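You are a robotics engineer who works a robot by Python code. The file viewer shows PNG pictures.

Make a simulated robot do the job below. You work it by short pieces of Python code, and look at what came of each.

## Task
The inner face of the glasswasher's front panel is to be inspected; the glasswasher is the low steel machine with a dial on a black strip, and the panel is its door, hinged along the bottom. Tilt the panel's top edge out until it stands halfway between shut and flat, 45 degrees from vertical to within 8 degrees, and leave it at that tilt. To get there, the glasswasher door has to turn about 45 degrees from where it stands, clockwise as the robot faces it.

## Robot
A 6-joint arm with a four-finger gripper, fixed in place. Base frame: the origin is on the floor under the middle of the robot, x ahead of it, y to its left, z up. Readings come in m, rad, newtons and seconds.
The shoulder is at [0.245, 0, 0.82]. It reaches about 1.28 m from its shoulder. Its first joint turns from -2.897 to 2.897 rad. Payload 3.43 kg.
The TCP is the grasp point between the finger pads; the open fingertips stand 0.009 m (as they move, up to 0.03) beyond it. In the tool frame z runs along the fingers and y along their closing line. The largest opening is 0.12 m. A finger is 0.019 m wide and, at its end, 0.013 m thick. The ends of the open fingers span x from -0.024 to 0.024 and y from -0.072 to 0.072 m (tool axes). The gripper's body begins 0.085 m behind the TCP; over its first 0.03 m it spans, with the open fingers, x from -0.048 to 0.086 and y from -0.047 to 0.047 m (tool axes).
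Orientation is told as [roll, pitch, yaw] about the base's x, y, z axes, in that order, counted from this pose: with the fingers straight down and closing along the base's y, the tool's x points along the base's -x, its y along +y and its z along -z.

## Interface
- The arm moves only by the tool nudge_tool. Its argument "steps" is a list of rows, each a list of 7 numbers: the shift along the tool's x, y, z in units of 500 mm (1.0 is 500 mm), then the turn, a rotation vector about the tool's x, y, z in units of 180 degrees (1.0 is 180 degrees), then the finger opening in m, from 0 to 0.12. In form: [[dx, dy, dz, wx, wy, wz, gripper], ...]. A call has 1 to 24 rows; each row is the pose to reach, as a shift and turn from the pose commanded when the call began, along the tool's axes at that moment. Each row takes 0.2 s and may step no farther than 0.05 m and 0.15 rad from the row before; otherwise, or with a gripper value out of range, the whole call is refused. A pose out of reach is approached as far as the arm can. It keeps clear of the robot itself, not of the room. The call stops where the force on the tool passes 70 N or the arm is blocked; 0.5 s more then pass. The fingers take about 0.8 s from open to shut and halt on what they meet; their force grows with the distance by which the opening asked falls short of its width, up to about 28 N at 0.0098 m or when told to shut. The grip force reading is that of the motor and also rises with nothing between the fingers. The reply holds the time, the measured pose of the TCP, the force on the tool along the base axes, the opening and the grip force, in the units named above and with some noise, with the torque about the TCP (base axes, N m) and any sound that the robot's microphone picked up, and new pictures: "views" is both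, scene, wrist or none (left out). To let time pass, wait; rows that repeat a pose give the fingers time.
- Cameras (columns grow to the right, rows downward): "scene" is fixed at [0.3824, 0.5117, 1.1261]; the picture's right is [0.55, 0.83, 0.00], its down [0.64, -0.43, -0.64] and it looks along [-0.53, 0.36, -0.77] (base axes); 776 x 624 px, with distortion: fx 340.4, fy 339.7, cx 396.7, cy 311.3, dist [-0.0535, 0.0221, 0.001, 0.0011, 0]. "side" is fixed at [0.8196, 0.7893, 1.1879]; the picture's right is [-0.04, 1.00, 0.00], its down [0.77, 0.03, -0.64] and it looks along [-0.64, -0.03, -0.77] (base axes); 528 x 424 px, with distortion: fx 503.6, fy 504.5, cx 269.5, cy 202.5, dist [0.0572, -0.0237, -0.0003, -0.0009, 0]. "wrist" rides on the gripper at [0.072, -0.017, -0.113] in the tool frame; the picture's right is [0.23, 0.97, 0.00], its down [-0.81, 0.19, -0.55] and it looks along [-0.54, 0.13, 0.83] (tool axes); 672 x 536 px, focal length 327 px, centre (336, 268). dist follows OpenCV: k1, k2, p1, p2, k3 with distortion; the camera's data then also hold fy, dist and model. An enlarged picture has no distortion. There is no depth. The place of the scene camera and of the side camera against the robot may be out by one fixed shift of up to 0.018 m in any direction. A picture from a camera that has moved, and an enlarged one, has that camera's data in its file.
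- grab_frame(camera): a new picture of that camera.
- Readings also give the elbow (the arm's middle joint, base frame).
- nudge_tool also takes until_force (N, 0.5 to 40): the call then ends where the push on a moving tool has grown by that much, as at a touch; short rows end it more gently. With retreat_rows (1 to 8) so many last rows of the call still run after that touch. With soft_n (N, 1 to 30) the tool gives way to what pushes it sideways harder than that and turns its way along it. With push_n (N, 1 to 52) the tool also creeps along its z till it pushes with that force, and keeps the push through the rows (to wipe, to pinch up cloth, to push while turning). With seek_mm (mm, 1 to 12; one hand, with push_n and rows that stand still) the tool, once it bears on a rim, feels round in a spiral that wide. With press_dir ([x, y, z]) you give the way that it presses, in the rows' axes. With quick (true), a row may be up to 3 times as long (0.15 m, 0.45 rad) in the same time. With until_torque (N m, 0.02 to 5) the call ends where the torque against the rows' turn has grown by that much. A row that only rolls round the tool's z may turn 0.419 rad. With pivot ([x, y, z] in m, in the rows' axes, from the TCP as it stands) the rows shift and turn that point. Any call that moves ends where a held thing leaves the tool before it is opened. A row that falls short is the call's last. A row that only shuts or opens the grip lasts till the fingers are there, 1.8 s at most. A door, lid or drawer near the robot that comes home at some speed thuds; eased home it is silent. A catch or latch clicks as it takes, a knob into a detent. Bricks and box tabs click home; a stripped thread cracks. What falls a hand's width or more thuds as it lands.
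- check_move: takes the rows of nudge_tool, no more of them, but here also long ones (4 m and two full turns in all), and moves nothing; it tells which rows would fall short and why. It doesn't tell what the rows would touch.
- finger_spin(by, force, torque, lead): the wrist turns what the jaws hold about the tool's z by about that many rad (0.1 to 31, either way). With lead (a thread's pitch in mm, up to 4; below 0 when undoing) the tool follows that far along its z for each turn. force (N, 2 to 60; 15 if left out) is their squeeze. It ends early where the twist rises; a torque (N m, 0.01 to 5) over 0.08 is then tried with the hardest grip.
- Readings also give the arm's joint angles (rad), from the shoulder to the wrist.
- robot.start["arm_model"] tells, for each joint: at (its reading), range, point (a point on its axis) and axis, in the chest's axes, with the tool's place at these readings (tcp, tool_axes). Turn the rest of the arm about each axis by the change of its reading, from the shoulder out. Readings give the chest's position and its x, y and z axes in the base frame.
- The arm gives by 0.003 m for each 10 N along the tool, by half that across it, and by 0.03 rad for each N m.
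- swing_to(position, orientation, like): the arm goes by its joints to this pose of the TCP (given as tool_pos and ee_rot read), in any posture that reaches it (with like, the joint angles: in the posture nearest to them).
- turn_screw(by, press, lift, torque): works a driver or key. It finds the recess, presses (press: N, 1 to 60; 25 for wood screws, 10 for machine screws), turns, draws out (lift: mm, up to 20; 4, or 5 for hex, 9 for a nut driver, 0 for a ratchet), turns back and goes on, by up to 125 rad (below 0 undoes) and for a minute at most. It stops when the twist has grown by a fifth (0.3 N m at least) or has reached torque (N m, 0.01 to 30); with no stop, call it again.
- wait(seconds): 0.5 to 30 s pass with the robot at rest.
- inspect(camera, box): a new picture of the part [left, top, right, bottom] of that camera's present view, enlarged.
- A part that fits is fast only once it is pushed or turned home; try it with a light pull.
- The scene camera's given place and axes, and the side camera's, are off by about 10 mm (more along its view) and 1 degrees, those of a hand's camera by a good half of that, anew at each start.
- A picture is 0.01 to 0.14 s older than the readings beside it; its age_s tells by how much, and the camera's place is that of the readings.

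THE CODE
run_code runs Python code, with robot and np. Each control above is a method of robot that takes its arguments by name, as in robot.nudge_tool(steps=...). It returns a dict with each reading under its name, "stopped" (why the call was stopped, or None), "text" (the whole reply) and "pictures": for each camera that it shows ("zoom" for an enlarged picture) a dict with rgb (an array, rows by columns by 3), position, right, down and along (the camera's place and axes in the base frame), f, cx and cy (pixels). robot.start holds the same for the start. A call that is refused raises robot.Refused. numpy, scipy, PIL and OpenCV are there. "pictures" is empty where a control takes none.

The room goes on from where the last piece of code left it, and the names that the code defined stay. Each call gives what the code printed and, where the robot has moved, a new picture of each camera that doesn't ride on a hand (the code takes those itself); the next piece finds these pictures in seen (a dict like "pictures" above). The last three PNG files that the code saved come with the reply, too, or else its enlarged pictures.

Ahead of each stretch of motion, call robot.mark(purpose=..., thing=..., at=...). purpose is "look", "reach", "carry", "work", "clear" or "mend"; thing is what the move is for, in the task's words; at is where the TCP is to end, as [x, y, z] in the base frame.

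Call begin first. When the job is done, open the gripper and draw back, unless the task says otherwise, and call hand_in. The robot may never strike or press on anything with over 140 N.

Request:
begin()

```text
The code runs in /workdir/runs/start0.
time_s: 0.0
tool_pos: [0.0985, 0.4007, 0.7334]
ee_rot: [0.0, 0.0, 0.0]
force: [0.3, -0.4, -0.2]
moment: [-0.01, 0.03, 0.0]
finger_gap: 0.1193
finger_force: 0.1
joint angles: [-1.951, 0.091, 0.0, 2.44, -0.012, 1.574, 1.951]
elbow: [0.2287, 0.0414, 1.3161]
chest position: [0.2556, -0.0011, 0.8155]
chest axes: [[0.9999, 0.0002, -0.0132], [-0.0002, 1.0, 0.0], [0.0132, 0.0001, 0.9999]]
at 0 s; pictures: scene, side
```

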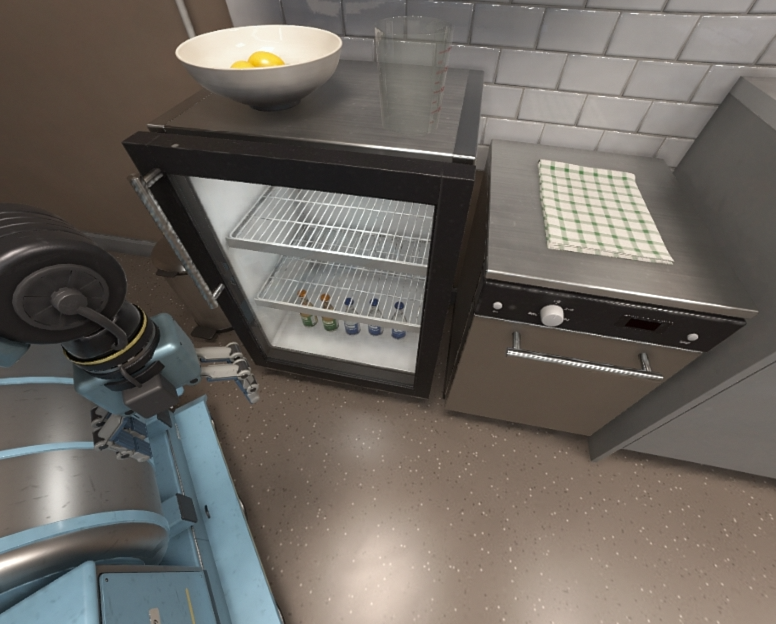

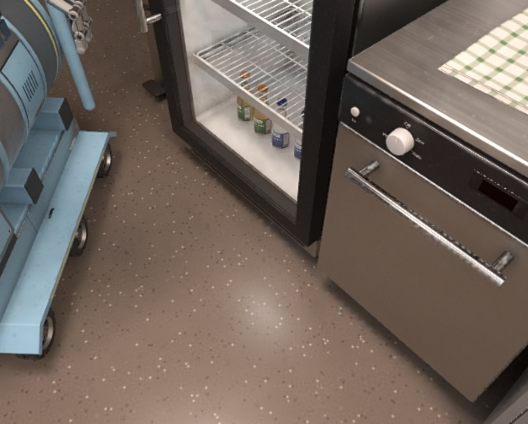

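```python
import numpy as np, cv2, json
from PIL import Image
s=robot.start
print(s.keys())
print(s['arm_model'])
for k,v in s['pictures'].items():
    print(k,{a:(b if a!='rgb' else b.shape) for a,b in v.items()})
w=robot.grab_frame(camera='wrist')
print(w['text'])
for k,v in w['pictures'].items():
    print(k,{a:(b if a!='rgb' else b.shape) for a,b in v.items()})
Image.fromarray(w['pictures']['wrist']['rgb']).save('w.png')
Image.fromarray(s['pictures']['scene']['rgb']).resize((1552,1248),Image.LANCZOS).save('sc.png')
Image.fromarray(s['pictures']['side']['rgb']).resize((1584,1272),Image.LANCZOS).save('si.png')
```

```text
dict_keys(['stopped', 'text', 'time_s', 'tool_pos', 'ee_rot', 'force', 'moment', 'finger_gap', 'finger_force', 'joint angles', 'elbow', 'chest position', 'chest axes', 'pictures', 'arm_model'])
{'at': [-1.95075, 0.09128, 0.0, 2.43962, -0.01152, 1.57411, 1.95075], 'range': [[-2.86234, 2.86234], [-0.90757, 1.46608], [0.0, 0.0], [0.48869, 2.9147], [-2.86234, 2.86234], [-2.00713, 2.00713], [-3.00197, 3.00197]], 'point': [[-0.0087, 0.0, -0.1566], [-0.0108, 0.0, 0.0034], [-0.0178, 0.0126, 0.1522], [-0.0342, 0.0421, 0.4993], [-0.1355, 0.307, 0.1606], [-0.1726, 0.3999, 0.1601], [-0.171, 0.4, 0.0951]], 'axis': [[0.0132, 0.0, -0.9999], [0.0, 0.0, 0.0], [0.0, 0.0, 0.0], [0.0, 0.0, 0.0], [-0.3708, 0.9287, -0.0048], [-0.9284, -0.3708, -0.0238], [0.0252, 0.0012, -0.9997]], 'slides': [False, False, False, False, False, False, False], 'tcp': [-0.1665, 0.4002, -0.0829], 'tool_axes': [[-0.9997, 0.0, -0.0252], [0.0, 1.0, 0.0012], [0.0252, 0.0012, -0.9997]]}
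scene {'position': array([0.3824, 0.5117, 1.1261]), 'right': array([0.5546, 0.8321, 0.    ]), 'down': array([ 0.6389, -0.4258, -0.6408]), 'along': array([-0.5332,  0.3554, -0.7677]), 'f': 340.4, 'cx': 396.7, 'cy': 311.3, 'fy': 339.7, 'dist': array([-0.0535,  0.0221,  0.001 ,  0.0011,  0.    ]), 'model': 'radial', 'age_s': 0.05, 'rgb': (624, 776, 3)}
wrist {'position': array([0.0258, 0.3844, 0.8491]), 'right': array([-0.2302,  0.9732,  0.002 ]), 'down': array([0.8114, 0.1908, 0.5525]), 'along': array([ 0.5373,  0.1287, -0.8335]), 'f': 326.7, 'cx': 336.0, 'cy': 268.0, 'age_s': 0.026, 'rgb': (536, 672, 3)}
side {'position': array([0.8196, 0.7893, 1.1879]), 'right': array([-0.0408,  0.9992,  0.    ]), 'down': array([ 0.7659,  0.0313, -0.6422]), 'along': array([-0.6416, -0.0262, -0.7666]), 'f': 503.6, 'cx': 269.5, 'cy': 202.5, 'fy': 504.5, 'dist': array([ 0.0572, -0.0237, -0.0003, -0.0009,  0.    ]), 'model': 'radial', 'age_s': 0.031, 'rgb': (424, 528, 3)}
taken
wrist {'position': array([0.0258, 0.3844, 0.8491]), 'right': array([-0.2302,  0.9732,  0.002 ]), 'down': array([0.8114, 0.1908, 0.5525]), 'along': array([ 0.5373,  0.1287, -0.8335]), 'f': 326.7, 'cx': 336.0, 'cy': 268.0, 'age_s': 0.026, 'rgb': (536, 672, 3)}
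at 0 s; pictures: w.png, sc.png, si.png
```

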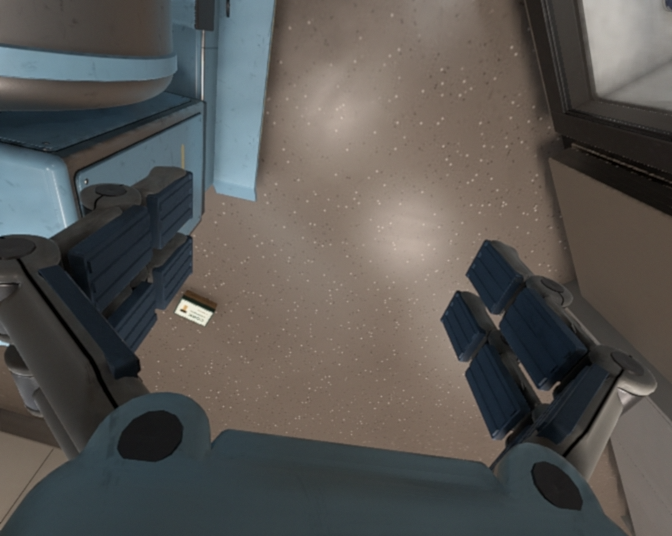

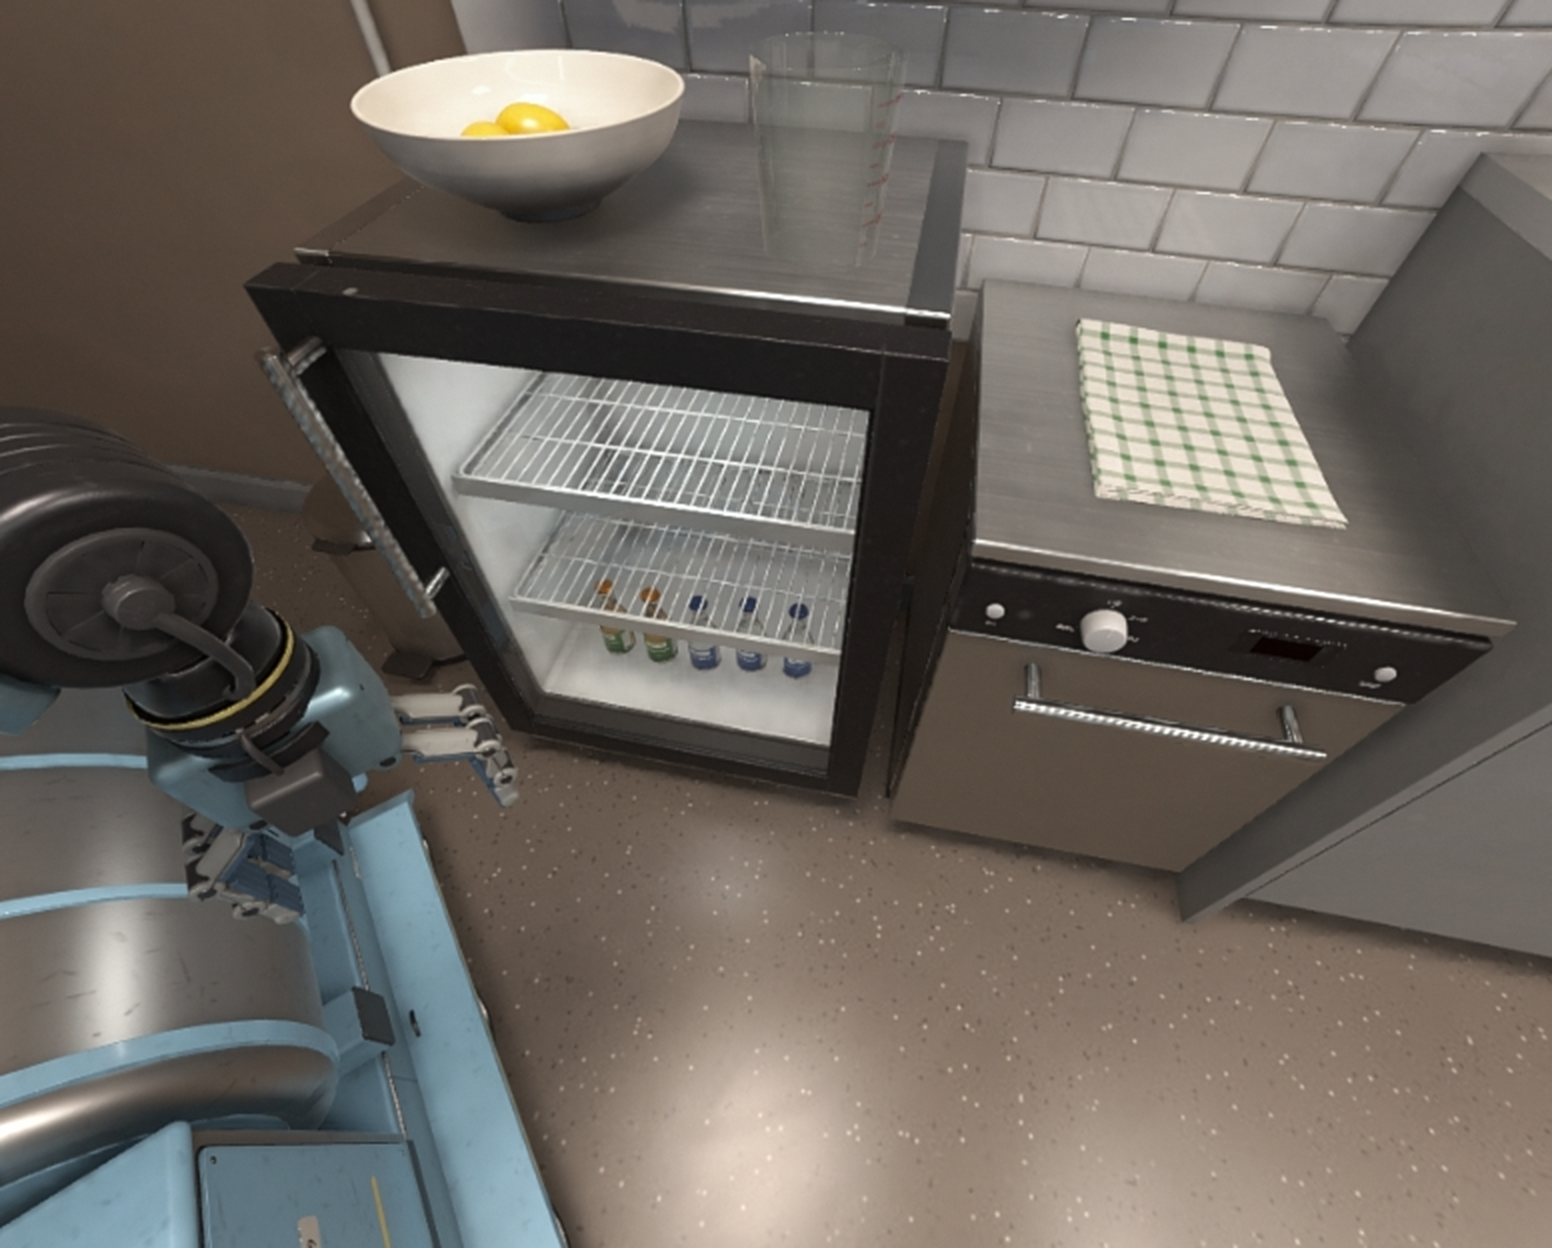

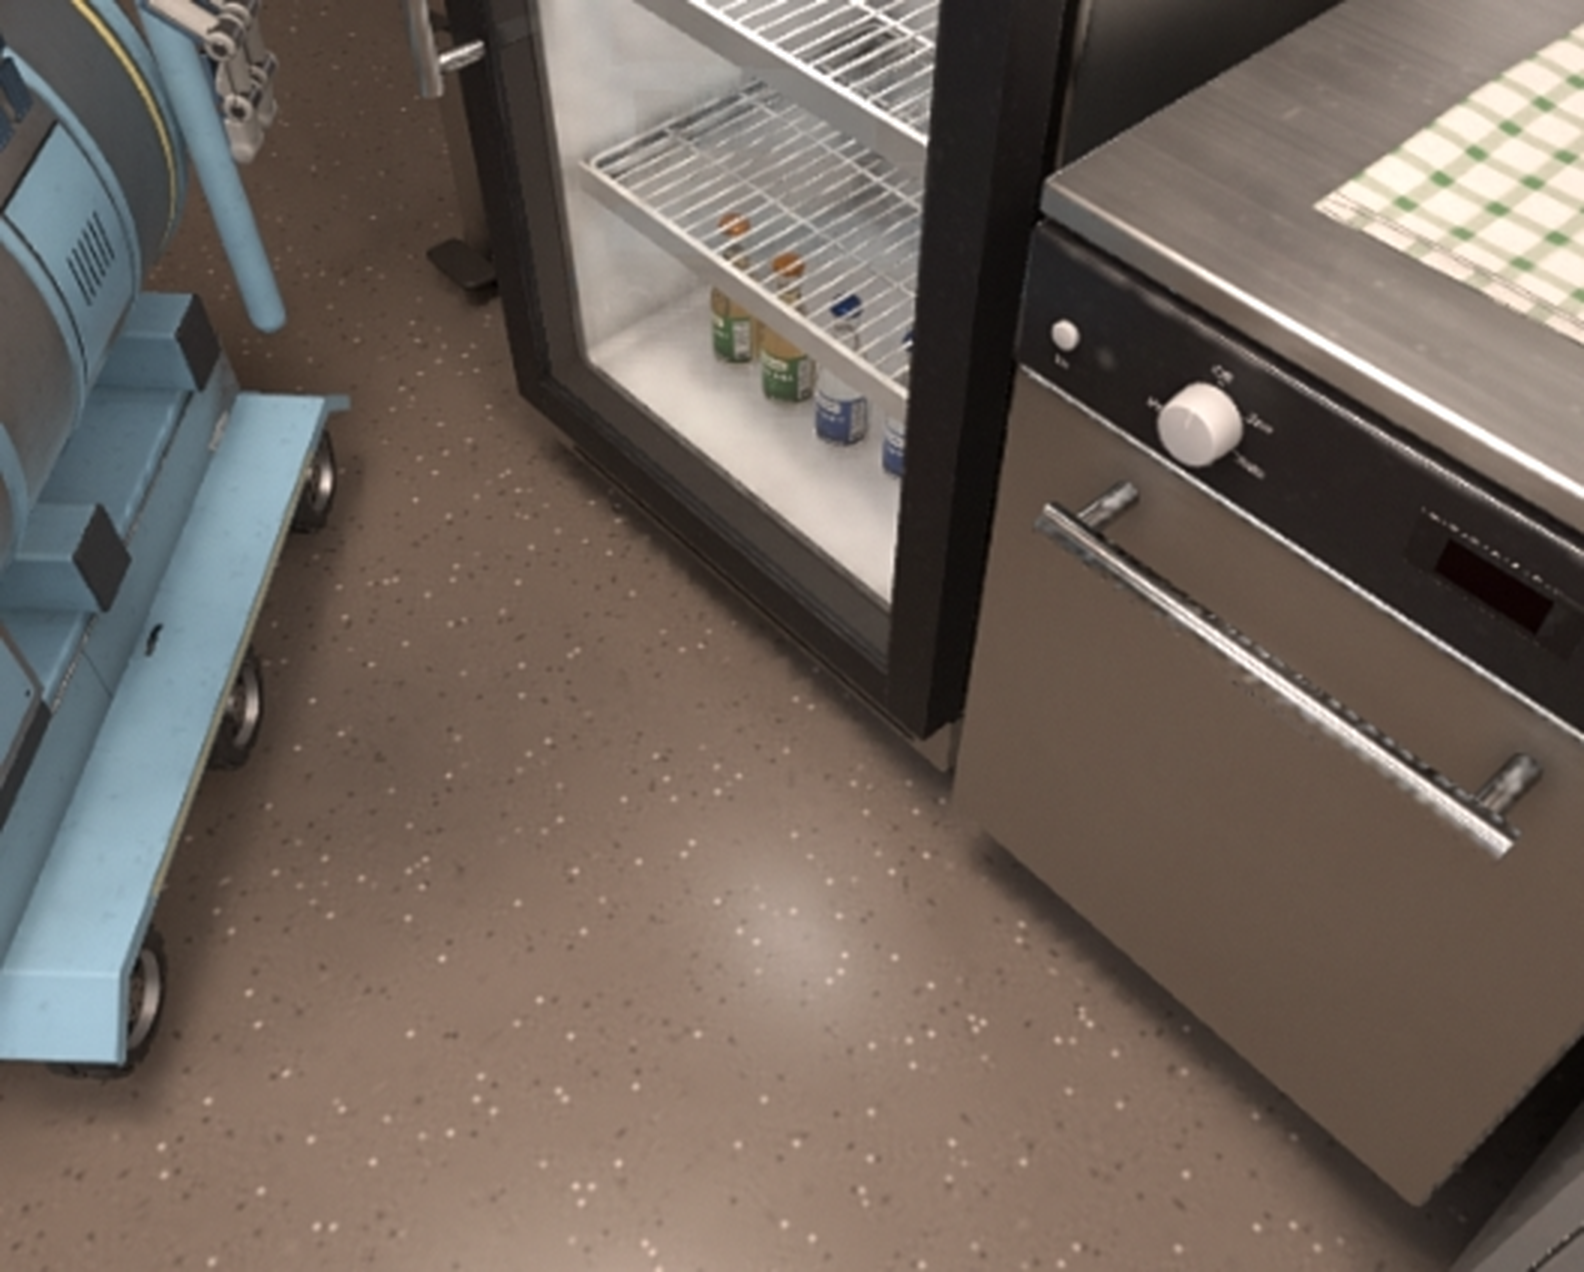

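```python
SC=s['pictures']['scene']; SI=s['pictures']['side']; W0=w['pictures']['wrist']
def ray(c,u,v):
    fy=c.get('fy',c['f'])
    K=np.array([[c['f'],0,c['cx']],[0,fy,c['cy']],[0,0,1.]])
    if 'dist' in c and c['dist'] is not None:
        p=cv2.undistortPoints(np.array([[[u,v]]],float),K,np.array(c['dist'],float))[0,0]
    else: p=[(u-c['cx'])/c['f'],(v-c['cy'])/fy]
    d=np.array(c['right'])*p[0]+np.array(c['down'])*p[1]+np.array(c['along'])
    return np.array(c['position']),d/np.linalg.norm(d)
def proj(c,P):
    P=np.atleast_2d(P)-c['position']
    R=np.array([c['right'],c['down'],c['along']])
    Q=P@R.T
    K=np.array([[c['f'],0,c['cx']],[0,c.get('fy',c['f']),c['cy']],[0,0,1.]])
    d=np.array(c['dist'],float) if 'dist' in c else np.zeros(5)
    return cv2.projectPoints(Q,np.zeros(3),np.zeros(3),K,d)[0][:,0]
def tri(*rs):
    A=np.zeros((3,3));b=np.zeros(3)
    for o,d in rs:
        M=np.eye(3)-np.outer(d,d);A+=M;b+=M@o
    P=np.linalg.solve(A,b)
    return P,[round(float(np.linalg.norm(np.cross(P-o,d))),4) for o,d in rs]
np.set_printoptions(precision=4,suppress=True)
z1=robot.inspect(camera='scene',box=[430,250,770,470])['pictures']['zoom']
z2=robot.inspect(camera='side',box=[300,40,528,424])['pictures']['zoom']
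for z in (z1,z2): print({a:(b if a!='rgb' else b.shape) for a,b in z.items()})
Image.fromarray(z1['rgb']).save('z1.png');Image.fromarray(z2['rgb']).save('z2.png')
```

```text
{'position': array([0.3824, 0.5117, 1.1261]), 'right': array([0.5546, 0.8321, 0.    ]), 'down': array([ 0.6389, -0.4258, -0.6408]), 'along': array([-0.5332,  0.3554, -0.7677]), 'f': 752.4, 'cx': -73.8, 'cy': 204.5, 'age_s': 0.05, 'rgb': (628, 776, 3)}
{'position': array([0.8196, 0.7893, 1.1879]), 'right': array([-0.0408,  0.9992,  0.    ]), 'down': array([ 0.7659,  0.0313, -0.6422]), 'along': array([-0.6416, -0.0262, -0.7666]), 'f': 562.9, 'cx': 220.4, 'cy': 180.1, 'age_s': 0.031, 'rgb': (425, 528, 3)}
at 0 s; pictures: z1.png, z2.png
```

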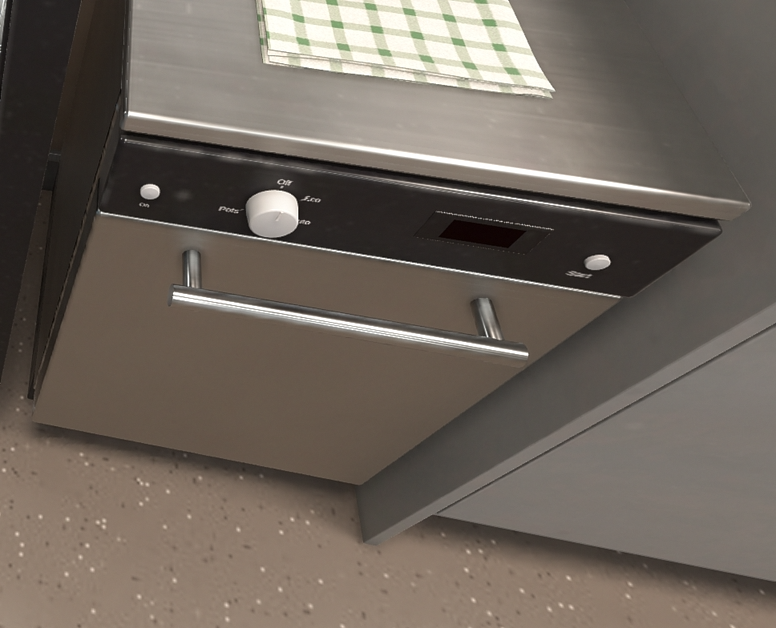

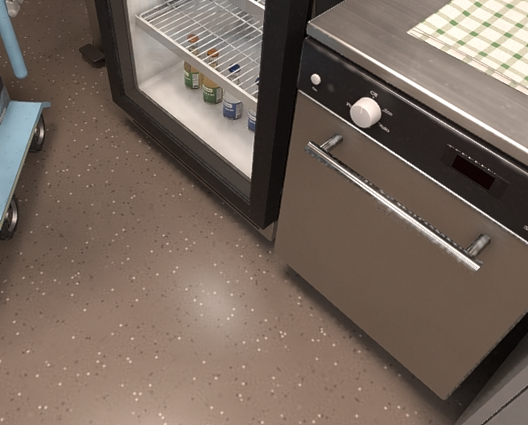

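```python
def si3(u,v): return ray(SI,(u+.5)/3-.5,(v+.5)/3-.5)
def sc2(u,v): return ray(SC,(u+.5)/2-.5,(v+.5)/2-.5)
pts={
'barL':(ray(z1,172,295),si3(1044,519)),
'barR':(ray(z1,527,355),si3(1510,845)),
'postL':(ray(z1,192,254),si3(1130,490)),
'postR':(ray(z1,481,302),si3(1528,765)),
'btn':(ray(z1,149,192),si3(1063,337)),
'dial':(ray(z1,271,219),si3(1192,432)),
'doorTL':(ray(z1,100,212),si3(1021,368)),
'doorBL':(ray(z1,33,421),si3(951,805)),
'doorBR':(ray(z1,360,485),si3(1418,1207)),
'topFL':(ray(z1,126,114),si3(1048,183)),
'towel':(ray(z1,264,63),si3(1315,208)),
'dispTL':(ray(z1,451,220),si3(1452,540)),
'dispBR':(ray(z1,511,249),si3(1537,636)),
'fridgeBR':(sc2(857,797),si3(924,738)),
}
P={}
for k,r in pts.items():
    P[k],e=tri(*r);print(k,P[k],e)
```

```text
barL [0.1949 0.9068 0.5378] [0.0059, 0.0059]
barR [0.4088 1.1214 0.537 ] [0.0039, 0.0039]
postL [0.1711 0.9583 0.5382] [0.0041, 0.0041]
postR [0.3555 1.1466 0.5301] [0.0041, 0.0041]
btn [0.1349 0.9096 0.6248] [0.0048, 0.0048]
dial [0.2148 0.9724 0.6275] [0.0041, 0.0041]
doorTL [0.1027 0.8933 0.574 ] [0.0057, 0.0057]
doorBL [0.0892 0.8922 0.0664] [0.0117, 0.0117]
doorBR [0.4132 1.2235 0.0542] [0.0084, 0.0084]
topFL [0.1019 0.8924 0.7028] [0.0034, 0.0034]
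towel [0.123  1.0322 0.7053] [0.0039, 0.0039]
dispTL [0.3012 1.0847 0.6398] [0.0031, 0.0031]
dispBR [0.3436 1.1214 0.6197] [0.0032, 0.0032]
fridgeBR [0.0331 0.866  0.0831] [0.0088, 0.0088]
at 0 s; pictures: none, as the robot has not moved
```

```python
from scipy.spatial.transform import Rotation as Rot, Slerp
R0=np.diag([-1.,1,-1]); Z=np.array([0,0,1.])
def Rof(r): return Rot.from_euler('xyz',r['ee_rot']).as_matrix()@R0
def rows(p0,Ra,poses):
    out=[]
    for p,R,g in poses:
        out.append([float(x) for x in (*(Ra.T@(p-p0)/0.5),*(Rot.from_matrix(Ra.T@R).as_rotvec()/np.pi),g)])
    return out
t=P['barR']-P['barL'];t[2]=0;t/=np.linalg.norm(t); n=np.cross(t,Z)
H=(P['barL']+P['barR'])/2
def Rtool(pitch,t=t):
    n=np.cross(t,Z);a=np.radians(pitch);z=-n*np.cos(a)-Z*np.sin(a);x=-t
    return np.column_stack([x,np.cross(z,x),z])
print(t,n,H,Rtool(50))
pc=np.array(s['tool_pos']);Rc=Rof(s)
Rg=Rtool(50); pre=H-0.11*Rg[:,2]
hinge=H-n*0.07; hinge[2]=0.07
poses=[(pre,Rg,0.05),(H,Rg,0.05)]
for a in (15,30,45,50):
    Q=Rot.from_rotvec(t*np.radians(a)).as_matrix()
    poses.append((hinge+Q@(H-hinge),Q@Rg,0.05));print(a,poses[-1][0],poses[-1][1][:,2])
poses.append((poses[-2][0]-0.12*poses[-2][1][:,2],poses[-2][1],0.05))
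print(robot.check_move(steps=rows(pc,Rc,poses))['text'])
z3=robot.inspect(camera='scene',box=[495,320,605,400])['pictures']['zoom']
z4=robot.inspect(camera='side',box=[335,110,455,210])['pictures']['zoom']
z5=robot.inspect(camera='side',box=[408,320,528,420])['pictures']['zoom']
```

```text
[0.706  0.7082 0.    ] [ 0.7082 -0.706   0.    ] [0.3019 1.0141 0.5374] [[-0.706  -0.5425 -0.4552]
 [-0.7082  0.5408  0.4538]
 [-0.      0.6428 -0.766 ]]
15 [0.3859 0.9303 0.5034] [-0.5801  0.5783 -0.5736]
30 [0.4607 0.8557 0.4398] [-0.6655  0.6634 -0.342 ]
45 [0.5214 0.7952 0.351 ] [-0.7055  0.7033 -0.0872]
50 [0.5377 0.7789 0.3168] [-0.7082  0.706   0.    ]
would fall short: row 5, 6, 7 (row 5: joint 2 at its end (1 is at the shoulder); short by 0.078 m and 0.175 rad; no clear posture reaches the last pose from here; it does with the tool turned by [-0.367, -0.367, 0.0] rad about the base axes)
at 0 s; pictures: scene, side, 006_zoom.png, 007_zoom.png, 008_zoom.png
```

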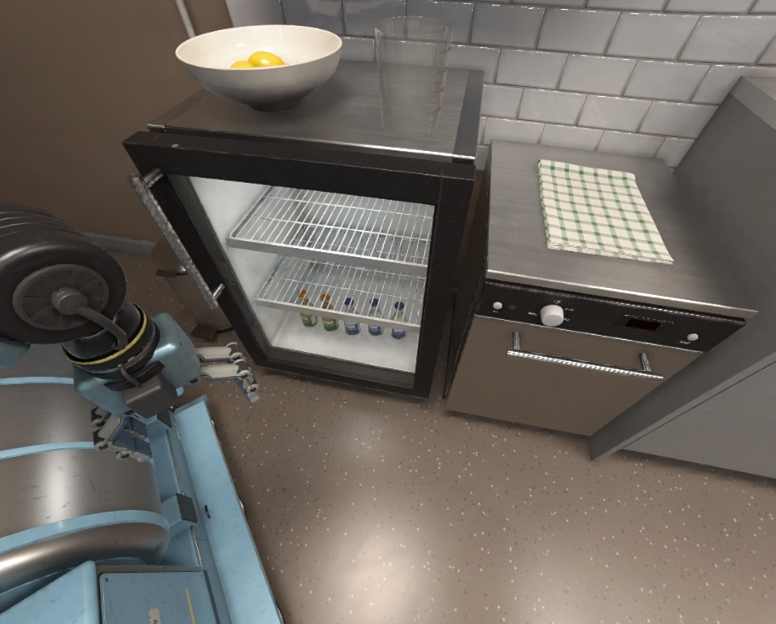

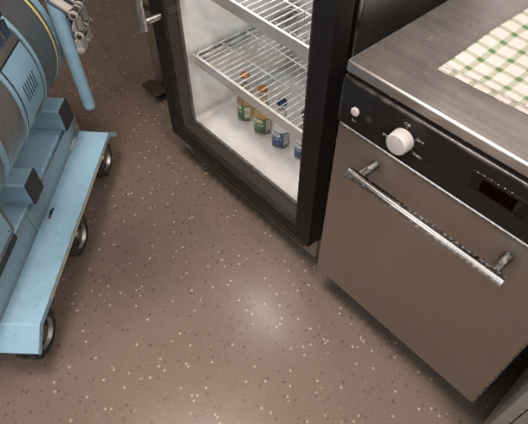

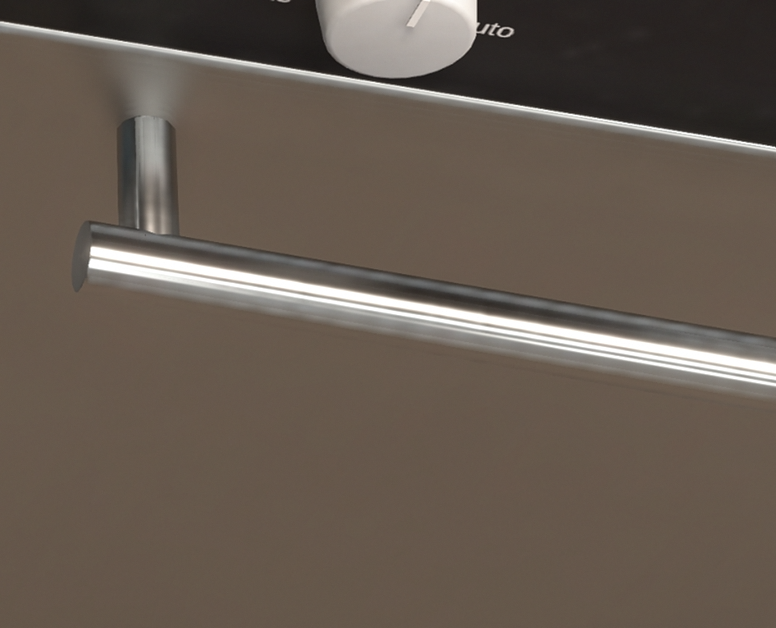

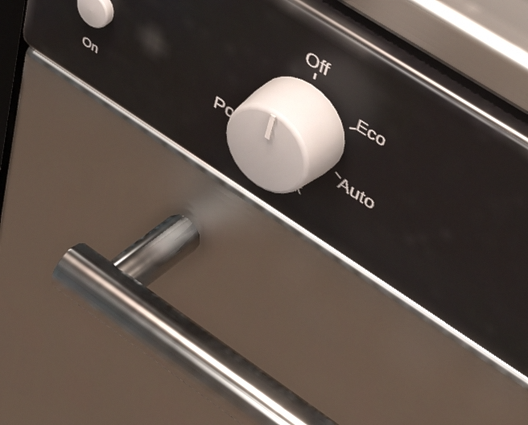

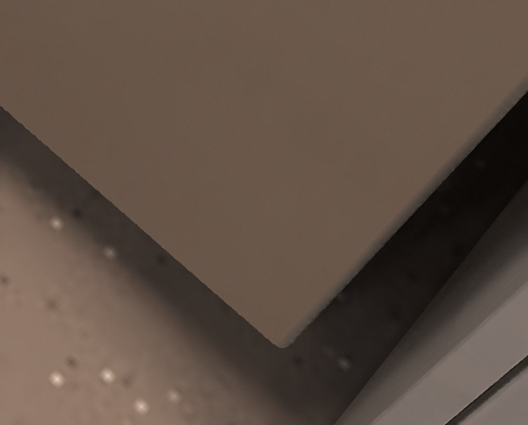

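```python
for p0,p1 in ((60,15),(55,20),(50,25),(50,30),(45,35),(45,45)):
    Rg=Rtool(p0); pre=H-0.11*Rg[:,2]
    poses=[(pre,Rg,0.05),(H,Rg,0.05)]
    for a in (15,30,40,45,50):
        Q=Rot.from_rotvec(t*np.radians(a)).as_matrix()
        poses.append((hinge+Q@(H-hinge),Rtool(p0+(p1-p0)*a/45),0.05))
    poses.append((poses[-2][0]-0.12*poses[-2][1][:,2],poses[-2][1],0.05))
    print(p0,p1,robot.check_move(steps=rows(pc,Rc,poses))['text'])
print(tri(ray(z3,82,257),ray(z4,67,259)))
```

```text
60 15 would fall short: row 6, 7, 8 (row 6: joint 2 at its end (1 is at the shoulder); short by 0.04 m and 0.087 rad; no clear posture reaches the last pose from here; it does with the tool turned by [-0.192, -0.192, 0.0] rad about the base axes)
55 20 would fall short: row 6, 7, 8 (row 6: joint 2 at its end (1 is at the shoulder); short by 0.027 m and 0.052 rad; another posture of the arm reaches the last pose)
50 25 would fall short: row 6, 7, 8 (row 6: joint 2 at its end (1 is at the shoulder); short by 0.01 m and 0.017 rad; another posture of the arm reaches the last pose)
50 30 would fall short: row 7 (row 7: joint 2 at its end (1 is at the shoulder); short by 0.032 m and 0.035 rad; another posture of the arm reaches the last pose)
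45 35 would fall short: row 7 (row 7: joint 2 at its end (1 is at the shoulder); short by 0.012 m and 0.017 rad; another posture of the arm reaches the last pose)
45 45 every row is in reach
(array([0.1936, 0.9066, 0.5387]), [0.0041, 0.0041])
at 0 s; pictures: scene, side
```

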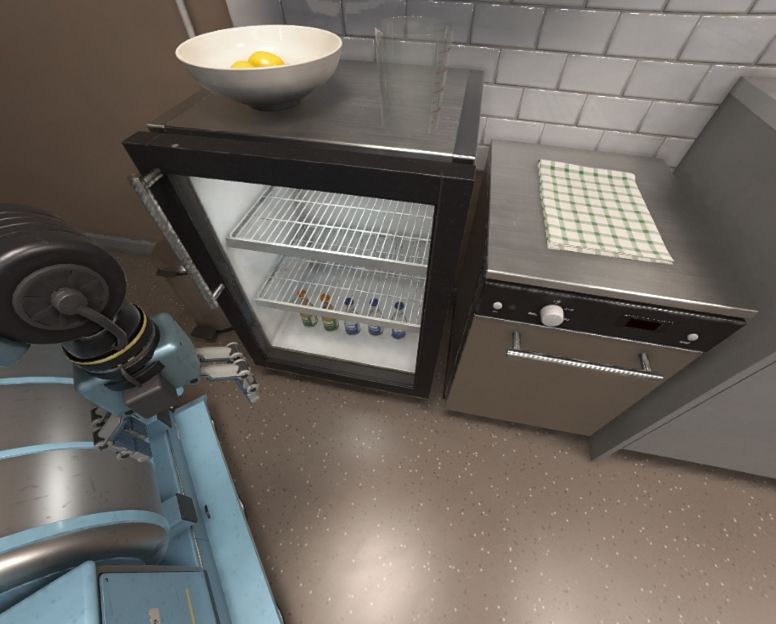

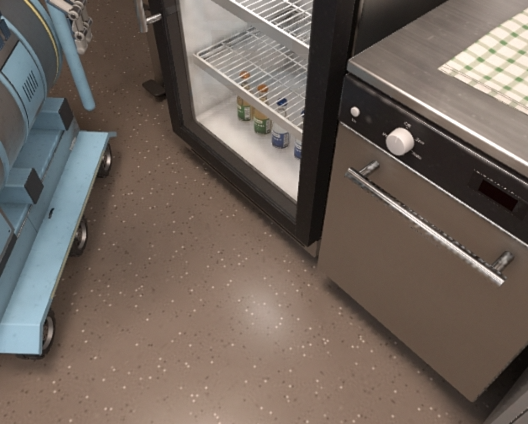

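```python
G=H+0.01*t
Rg=Rtool(55); pre=G-0.09*Rg[:,2]; ctl=pre-0.12*Rg[:,2]
sl=Slerp([0,1],Rot.from_matrix([Rc,Rg]))
poses=[]
N=24
for i in range(1,N+1):
    u=i/N;e=u*u*(3-2*u)
    poses.append(((1-e)**2*pc+2*e*(1-e)*ctl+e*e*pre,sl(e).as_matrix(),0.12+(0.05-0.12)*e))
pp=np.array([pc]+[p[0] for p in poses]);print(np.linalg.norm(np.diff(pp,axis=0),axis=1).max())
st=rows(pc,Rc,poses)
c=robot.check_move(steps=st)['text'];print(c)
if 'every row' in c:
    robot.mark(purpose='reach',thing="glasswasher door's handle",at=[float(x) for x in G])
    r=robot.nudge_tool(steps=st,views='wrist');print(r['text'])
    pc,Rc=pre,Rg
    W1=robot.grab_frame(camera='wrist')['pictures']['wrist']
    Image.fromarray(W1['rgb']).resize((1344,1072),Image.LANCZOS).save('w.png')
    print({k:proj(W1,v)[0]*2 for k,v in P.items()})
```

```text
0.05109273329237009
every row is in reach
Traceback (most recent call last):
  File "code6", line 15, in <module>
    r=robot.nudge_tool(steps=st,views='wrist');print(r['text'])
Refused: row 8 steps farther than a row can; nothing moved
at 0 s; pictures: scene, side
```

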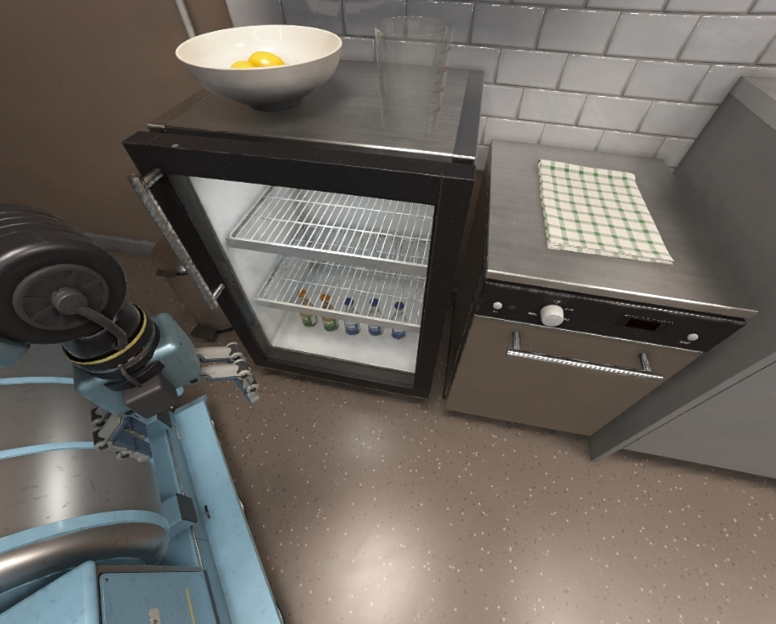

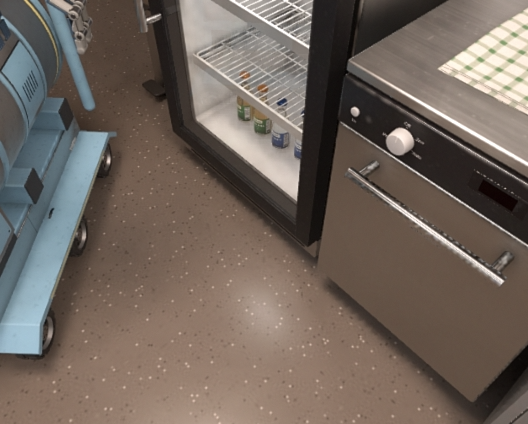

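```python
ee=np.linspace(0,1,500)[:,None]
cur=(1-ee)**2*pc+2*ee*(1-ee)*ctl+ee*ee*pre
L=np.r_[0,np.cumsum(np.linalg.norm(np.diff(cur,axis=0),axis=1))];L/=L[-1]
poses=[]
for i in range(1,N+1):
    u=i/N;e=u*u*(3-2*u)
    poses.append((np.array([np.interp(e,L,cur[:,k]) for k in range(3)]),sl(e).as_matrix(),0.12+(0.05-0.12)*e))
pp=np.array([pc]+[p[0] for p in poses]);print(np.linalg.norm(np.diff(pp,axis=0),axis=1).max())
st=rows(pc,Rc,poses)
robot.mark(purpose='reach',thing="glasswasher door's handle",at=[float(x) for x in G])
r=robot.nudge_tool(steps=st);print(r['text'])
pc,Rc=pre,Rg
W1=robot.grab_frame(camera='wrist')['pictures']['wrist']
Image.fromarray(W1['rgb']).resize((1344,1072),Image.LANCZOS).save('w.png')
print({k:proj(W1,v)[0]*2 for k,v in P.items()})
```

```text
0.04159613923818795
time_s: 5.9
tool_pos: [0.3437, 0.9828, 0.6125]
ee_rot: [0.614, -0.001, 0.786]
force: [0.9, -0.1, 0.2]
moment: [-0.04, -0.02, 0.01]
finger_gap: 0.0494
finger_force: 0.0
joint angles: [-1.363, 1.065, 0.0, 2.157, 0.52, 1.248, 0.487]
elbow: [0.3342, 0.4264, 1.0611]
joints allow a turn about the tool's z of: [2.443, -3.491]
chest position: [0.2556, -0.001, 0.8155]
chest axes: [[0.9999, 0.0002, -0.0132], [-0.0002, 1.0, -0.0001], [0.0132, 0.0001, 0.9999]]
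{'barL': array([ 854.6151, -417.7534]), 'barR': array([591.2611, 681.6314]), 'postL': array([ 959.2576, -149.4068]), 'postR': array([691.6227, 609.3062]), 'btn': array([1781.7061, -955.1875]), 'dial': array([1194.2454,   66.9674]), 'doorTL': array([ 1478.0762, -1056.479 ]), 'doorBL': array([ 415.6622, -316.4128]), 'doorBR': array([407.4645, 380.6545]), 'topFL': array([ 8675.9274, -6197.8634]), 'towel': array([1886.653 ,  122.4063]), 'dispTL': array([951.9701, 638.0518]), 'dispBR': array([830.4134, 715.5238]), 'fridgeBR': array([ 464.9328, -454.7202])}
at 6 s; pictures: scene, side, w.png
```

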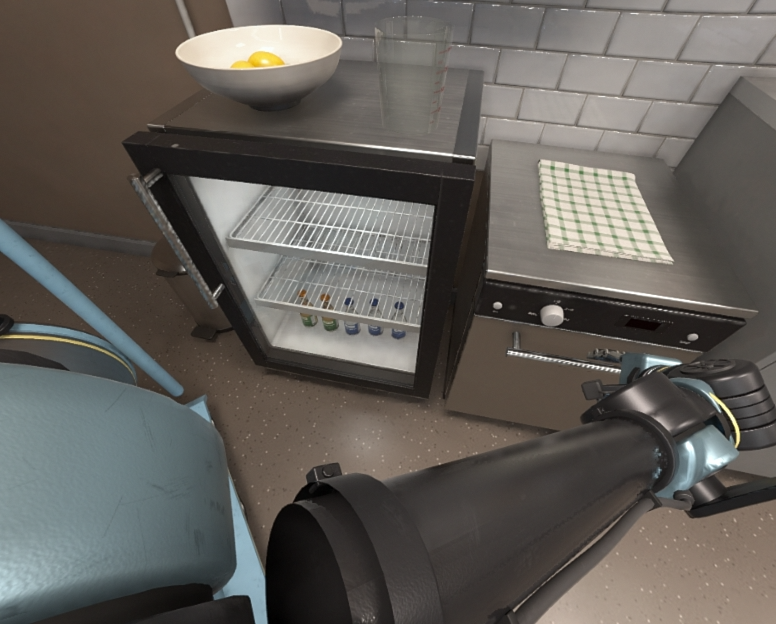

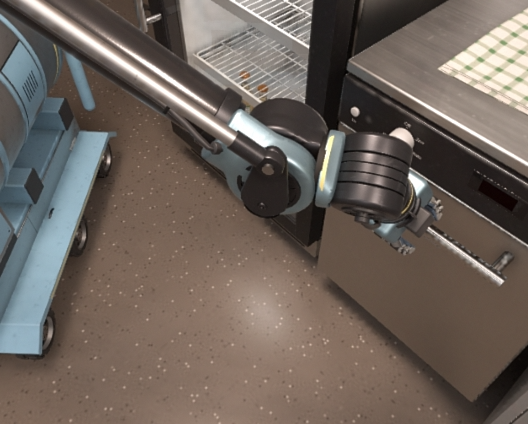

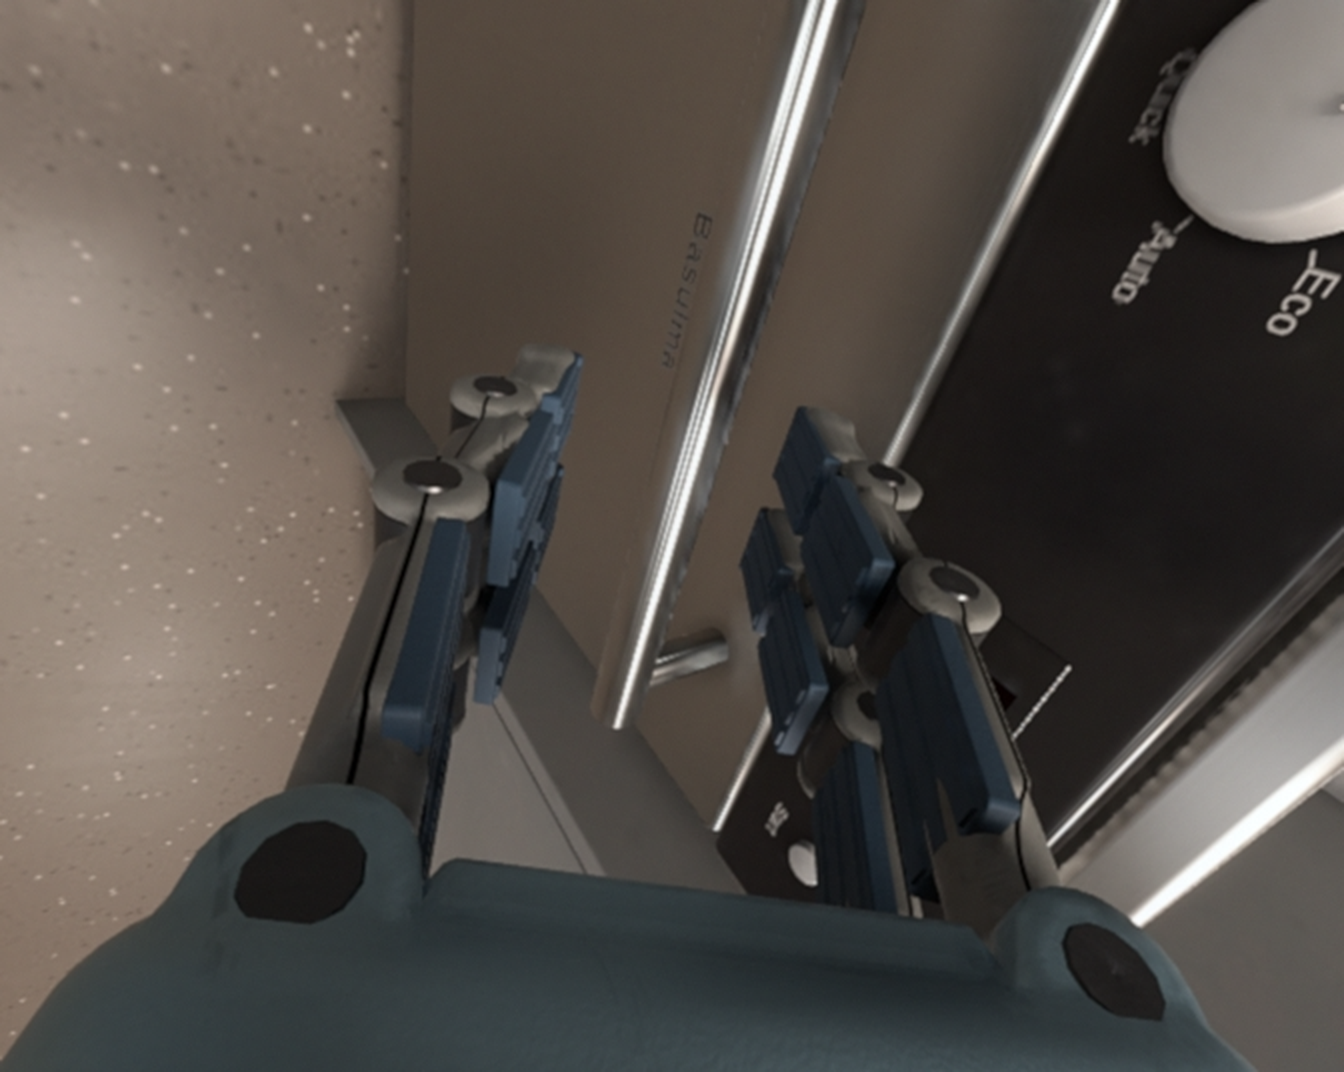

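```python
za=robot.inspect(camera='wrist',box=[270,290,420,430])['pictures']['zoom']
zb=robot.inspect(camera='side',box=[410,165,528,295])['pictures']['zoom']
zc=robot.inspect(camera='scene',box=[535,290,675,400])['pictures']['zoom']
for z in (za,zb,zc): print(z['f'],z['cx'],z['cy'],z['rgb'].shape)
```

```text
1250.8 301.5 -84.2 (536, 672, 3)
1657.8 -377.8 122.5 (425, 528, 3)
1809.3 -740.7 131.4 (628, 776, 3)
at 6 s; pictures: 023_zoom.png, 024_zoom.png, 025_zoom.png
```

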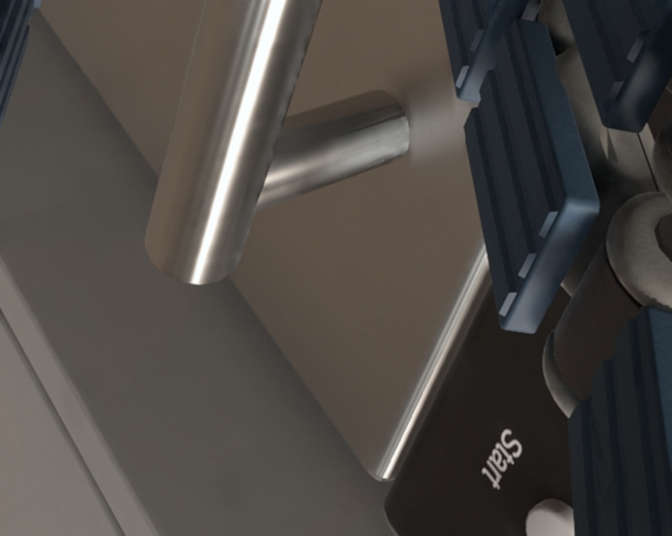

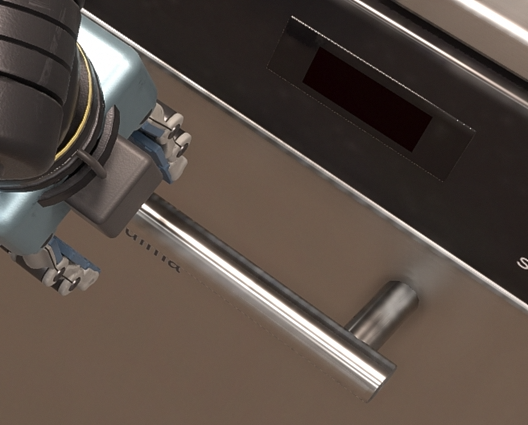

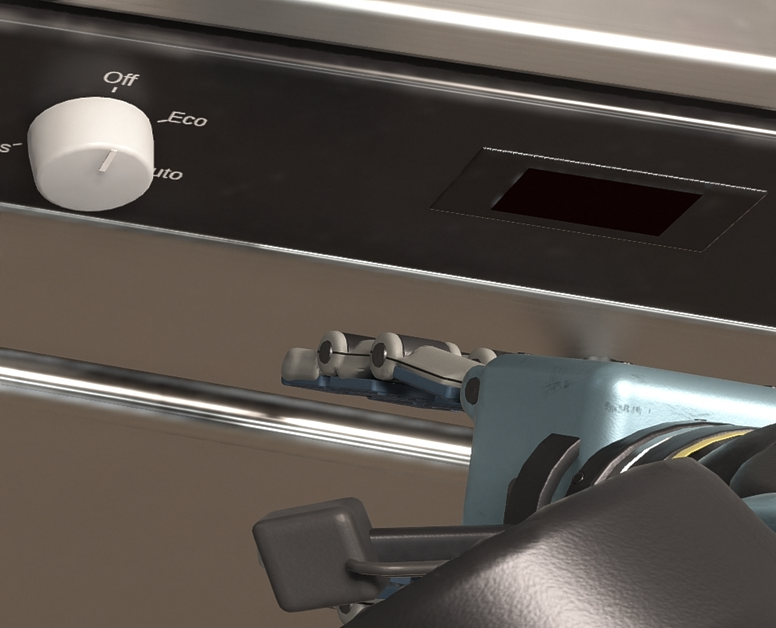

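```python
zd=robot.inspect(camera='wrist',box=[240,140,440,320])['pictures']['zoom']
ze=robot.inspect(camera='wrist',box=[360,0,672,250])['pictures']['zoom']
zf=robot.inspect(camera='wrist',box=[110,130,270,270])['pictures']['zoom']
for z in (zd,ze,zf): print(z['f'],z['cx'],z['cy'],z['rgb'].shape)
```

```text
972.8 324.1 381.2 (536, 672, 3)
700.4 -48.4 574.6 (536, 672, 3)
1250.8 895.0 528.3 (536, 672, 3)
at 6 s; pictures: 026_zoom.png, 027_zoom.png, 028_zoom.png
```

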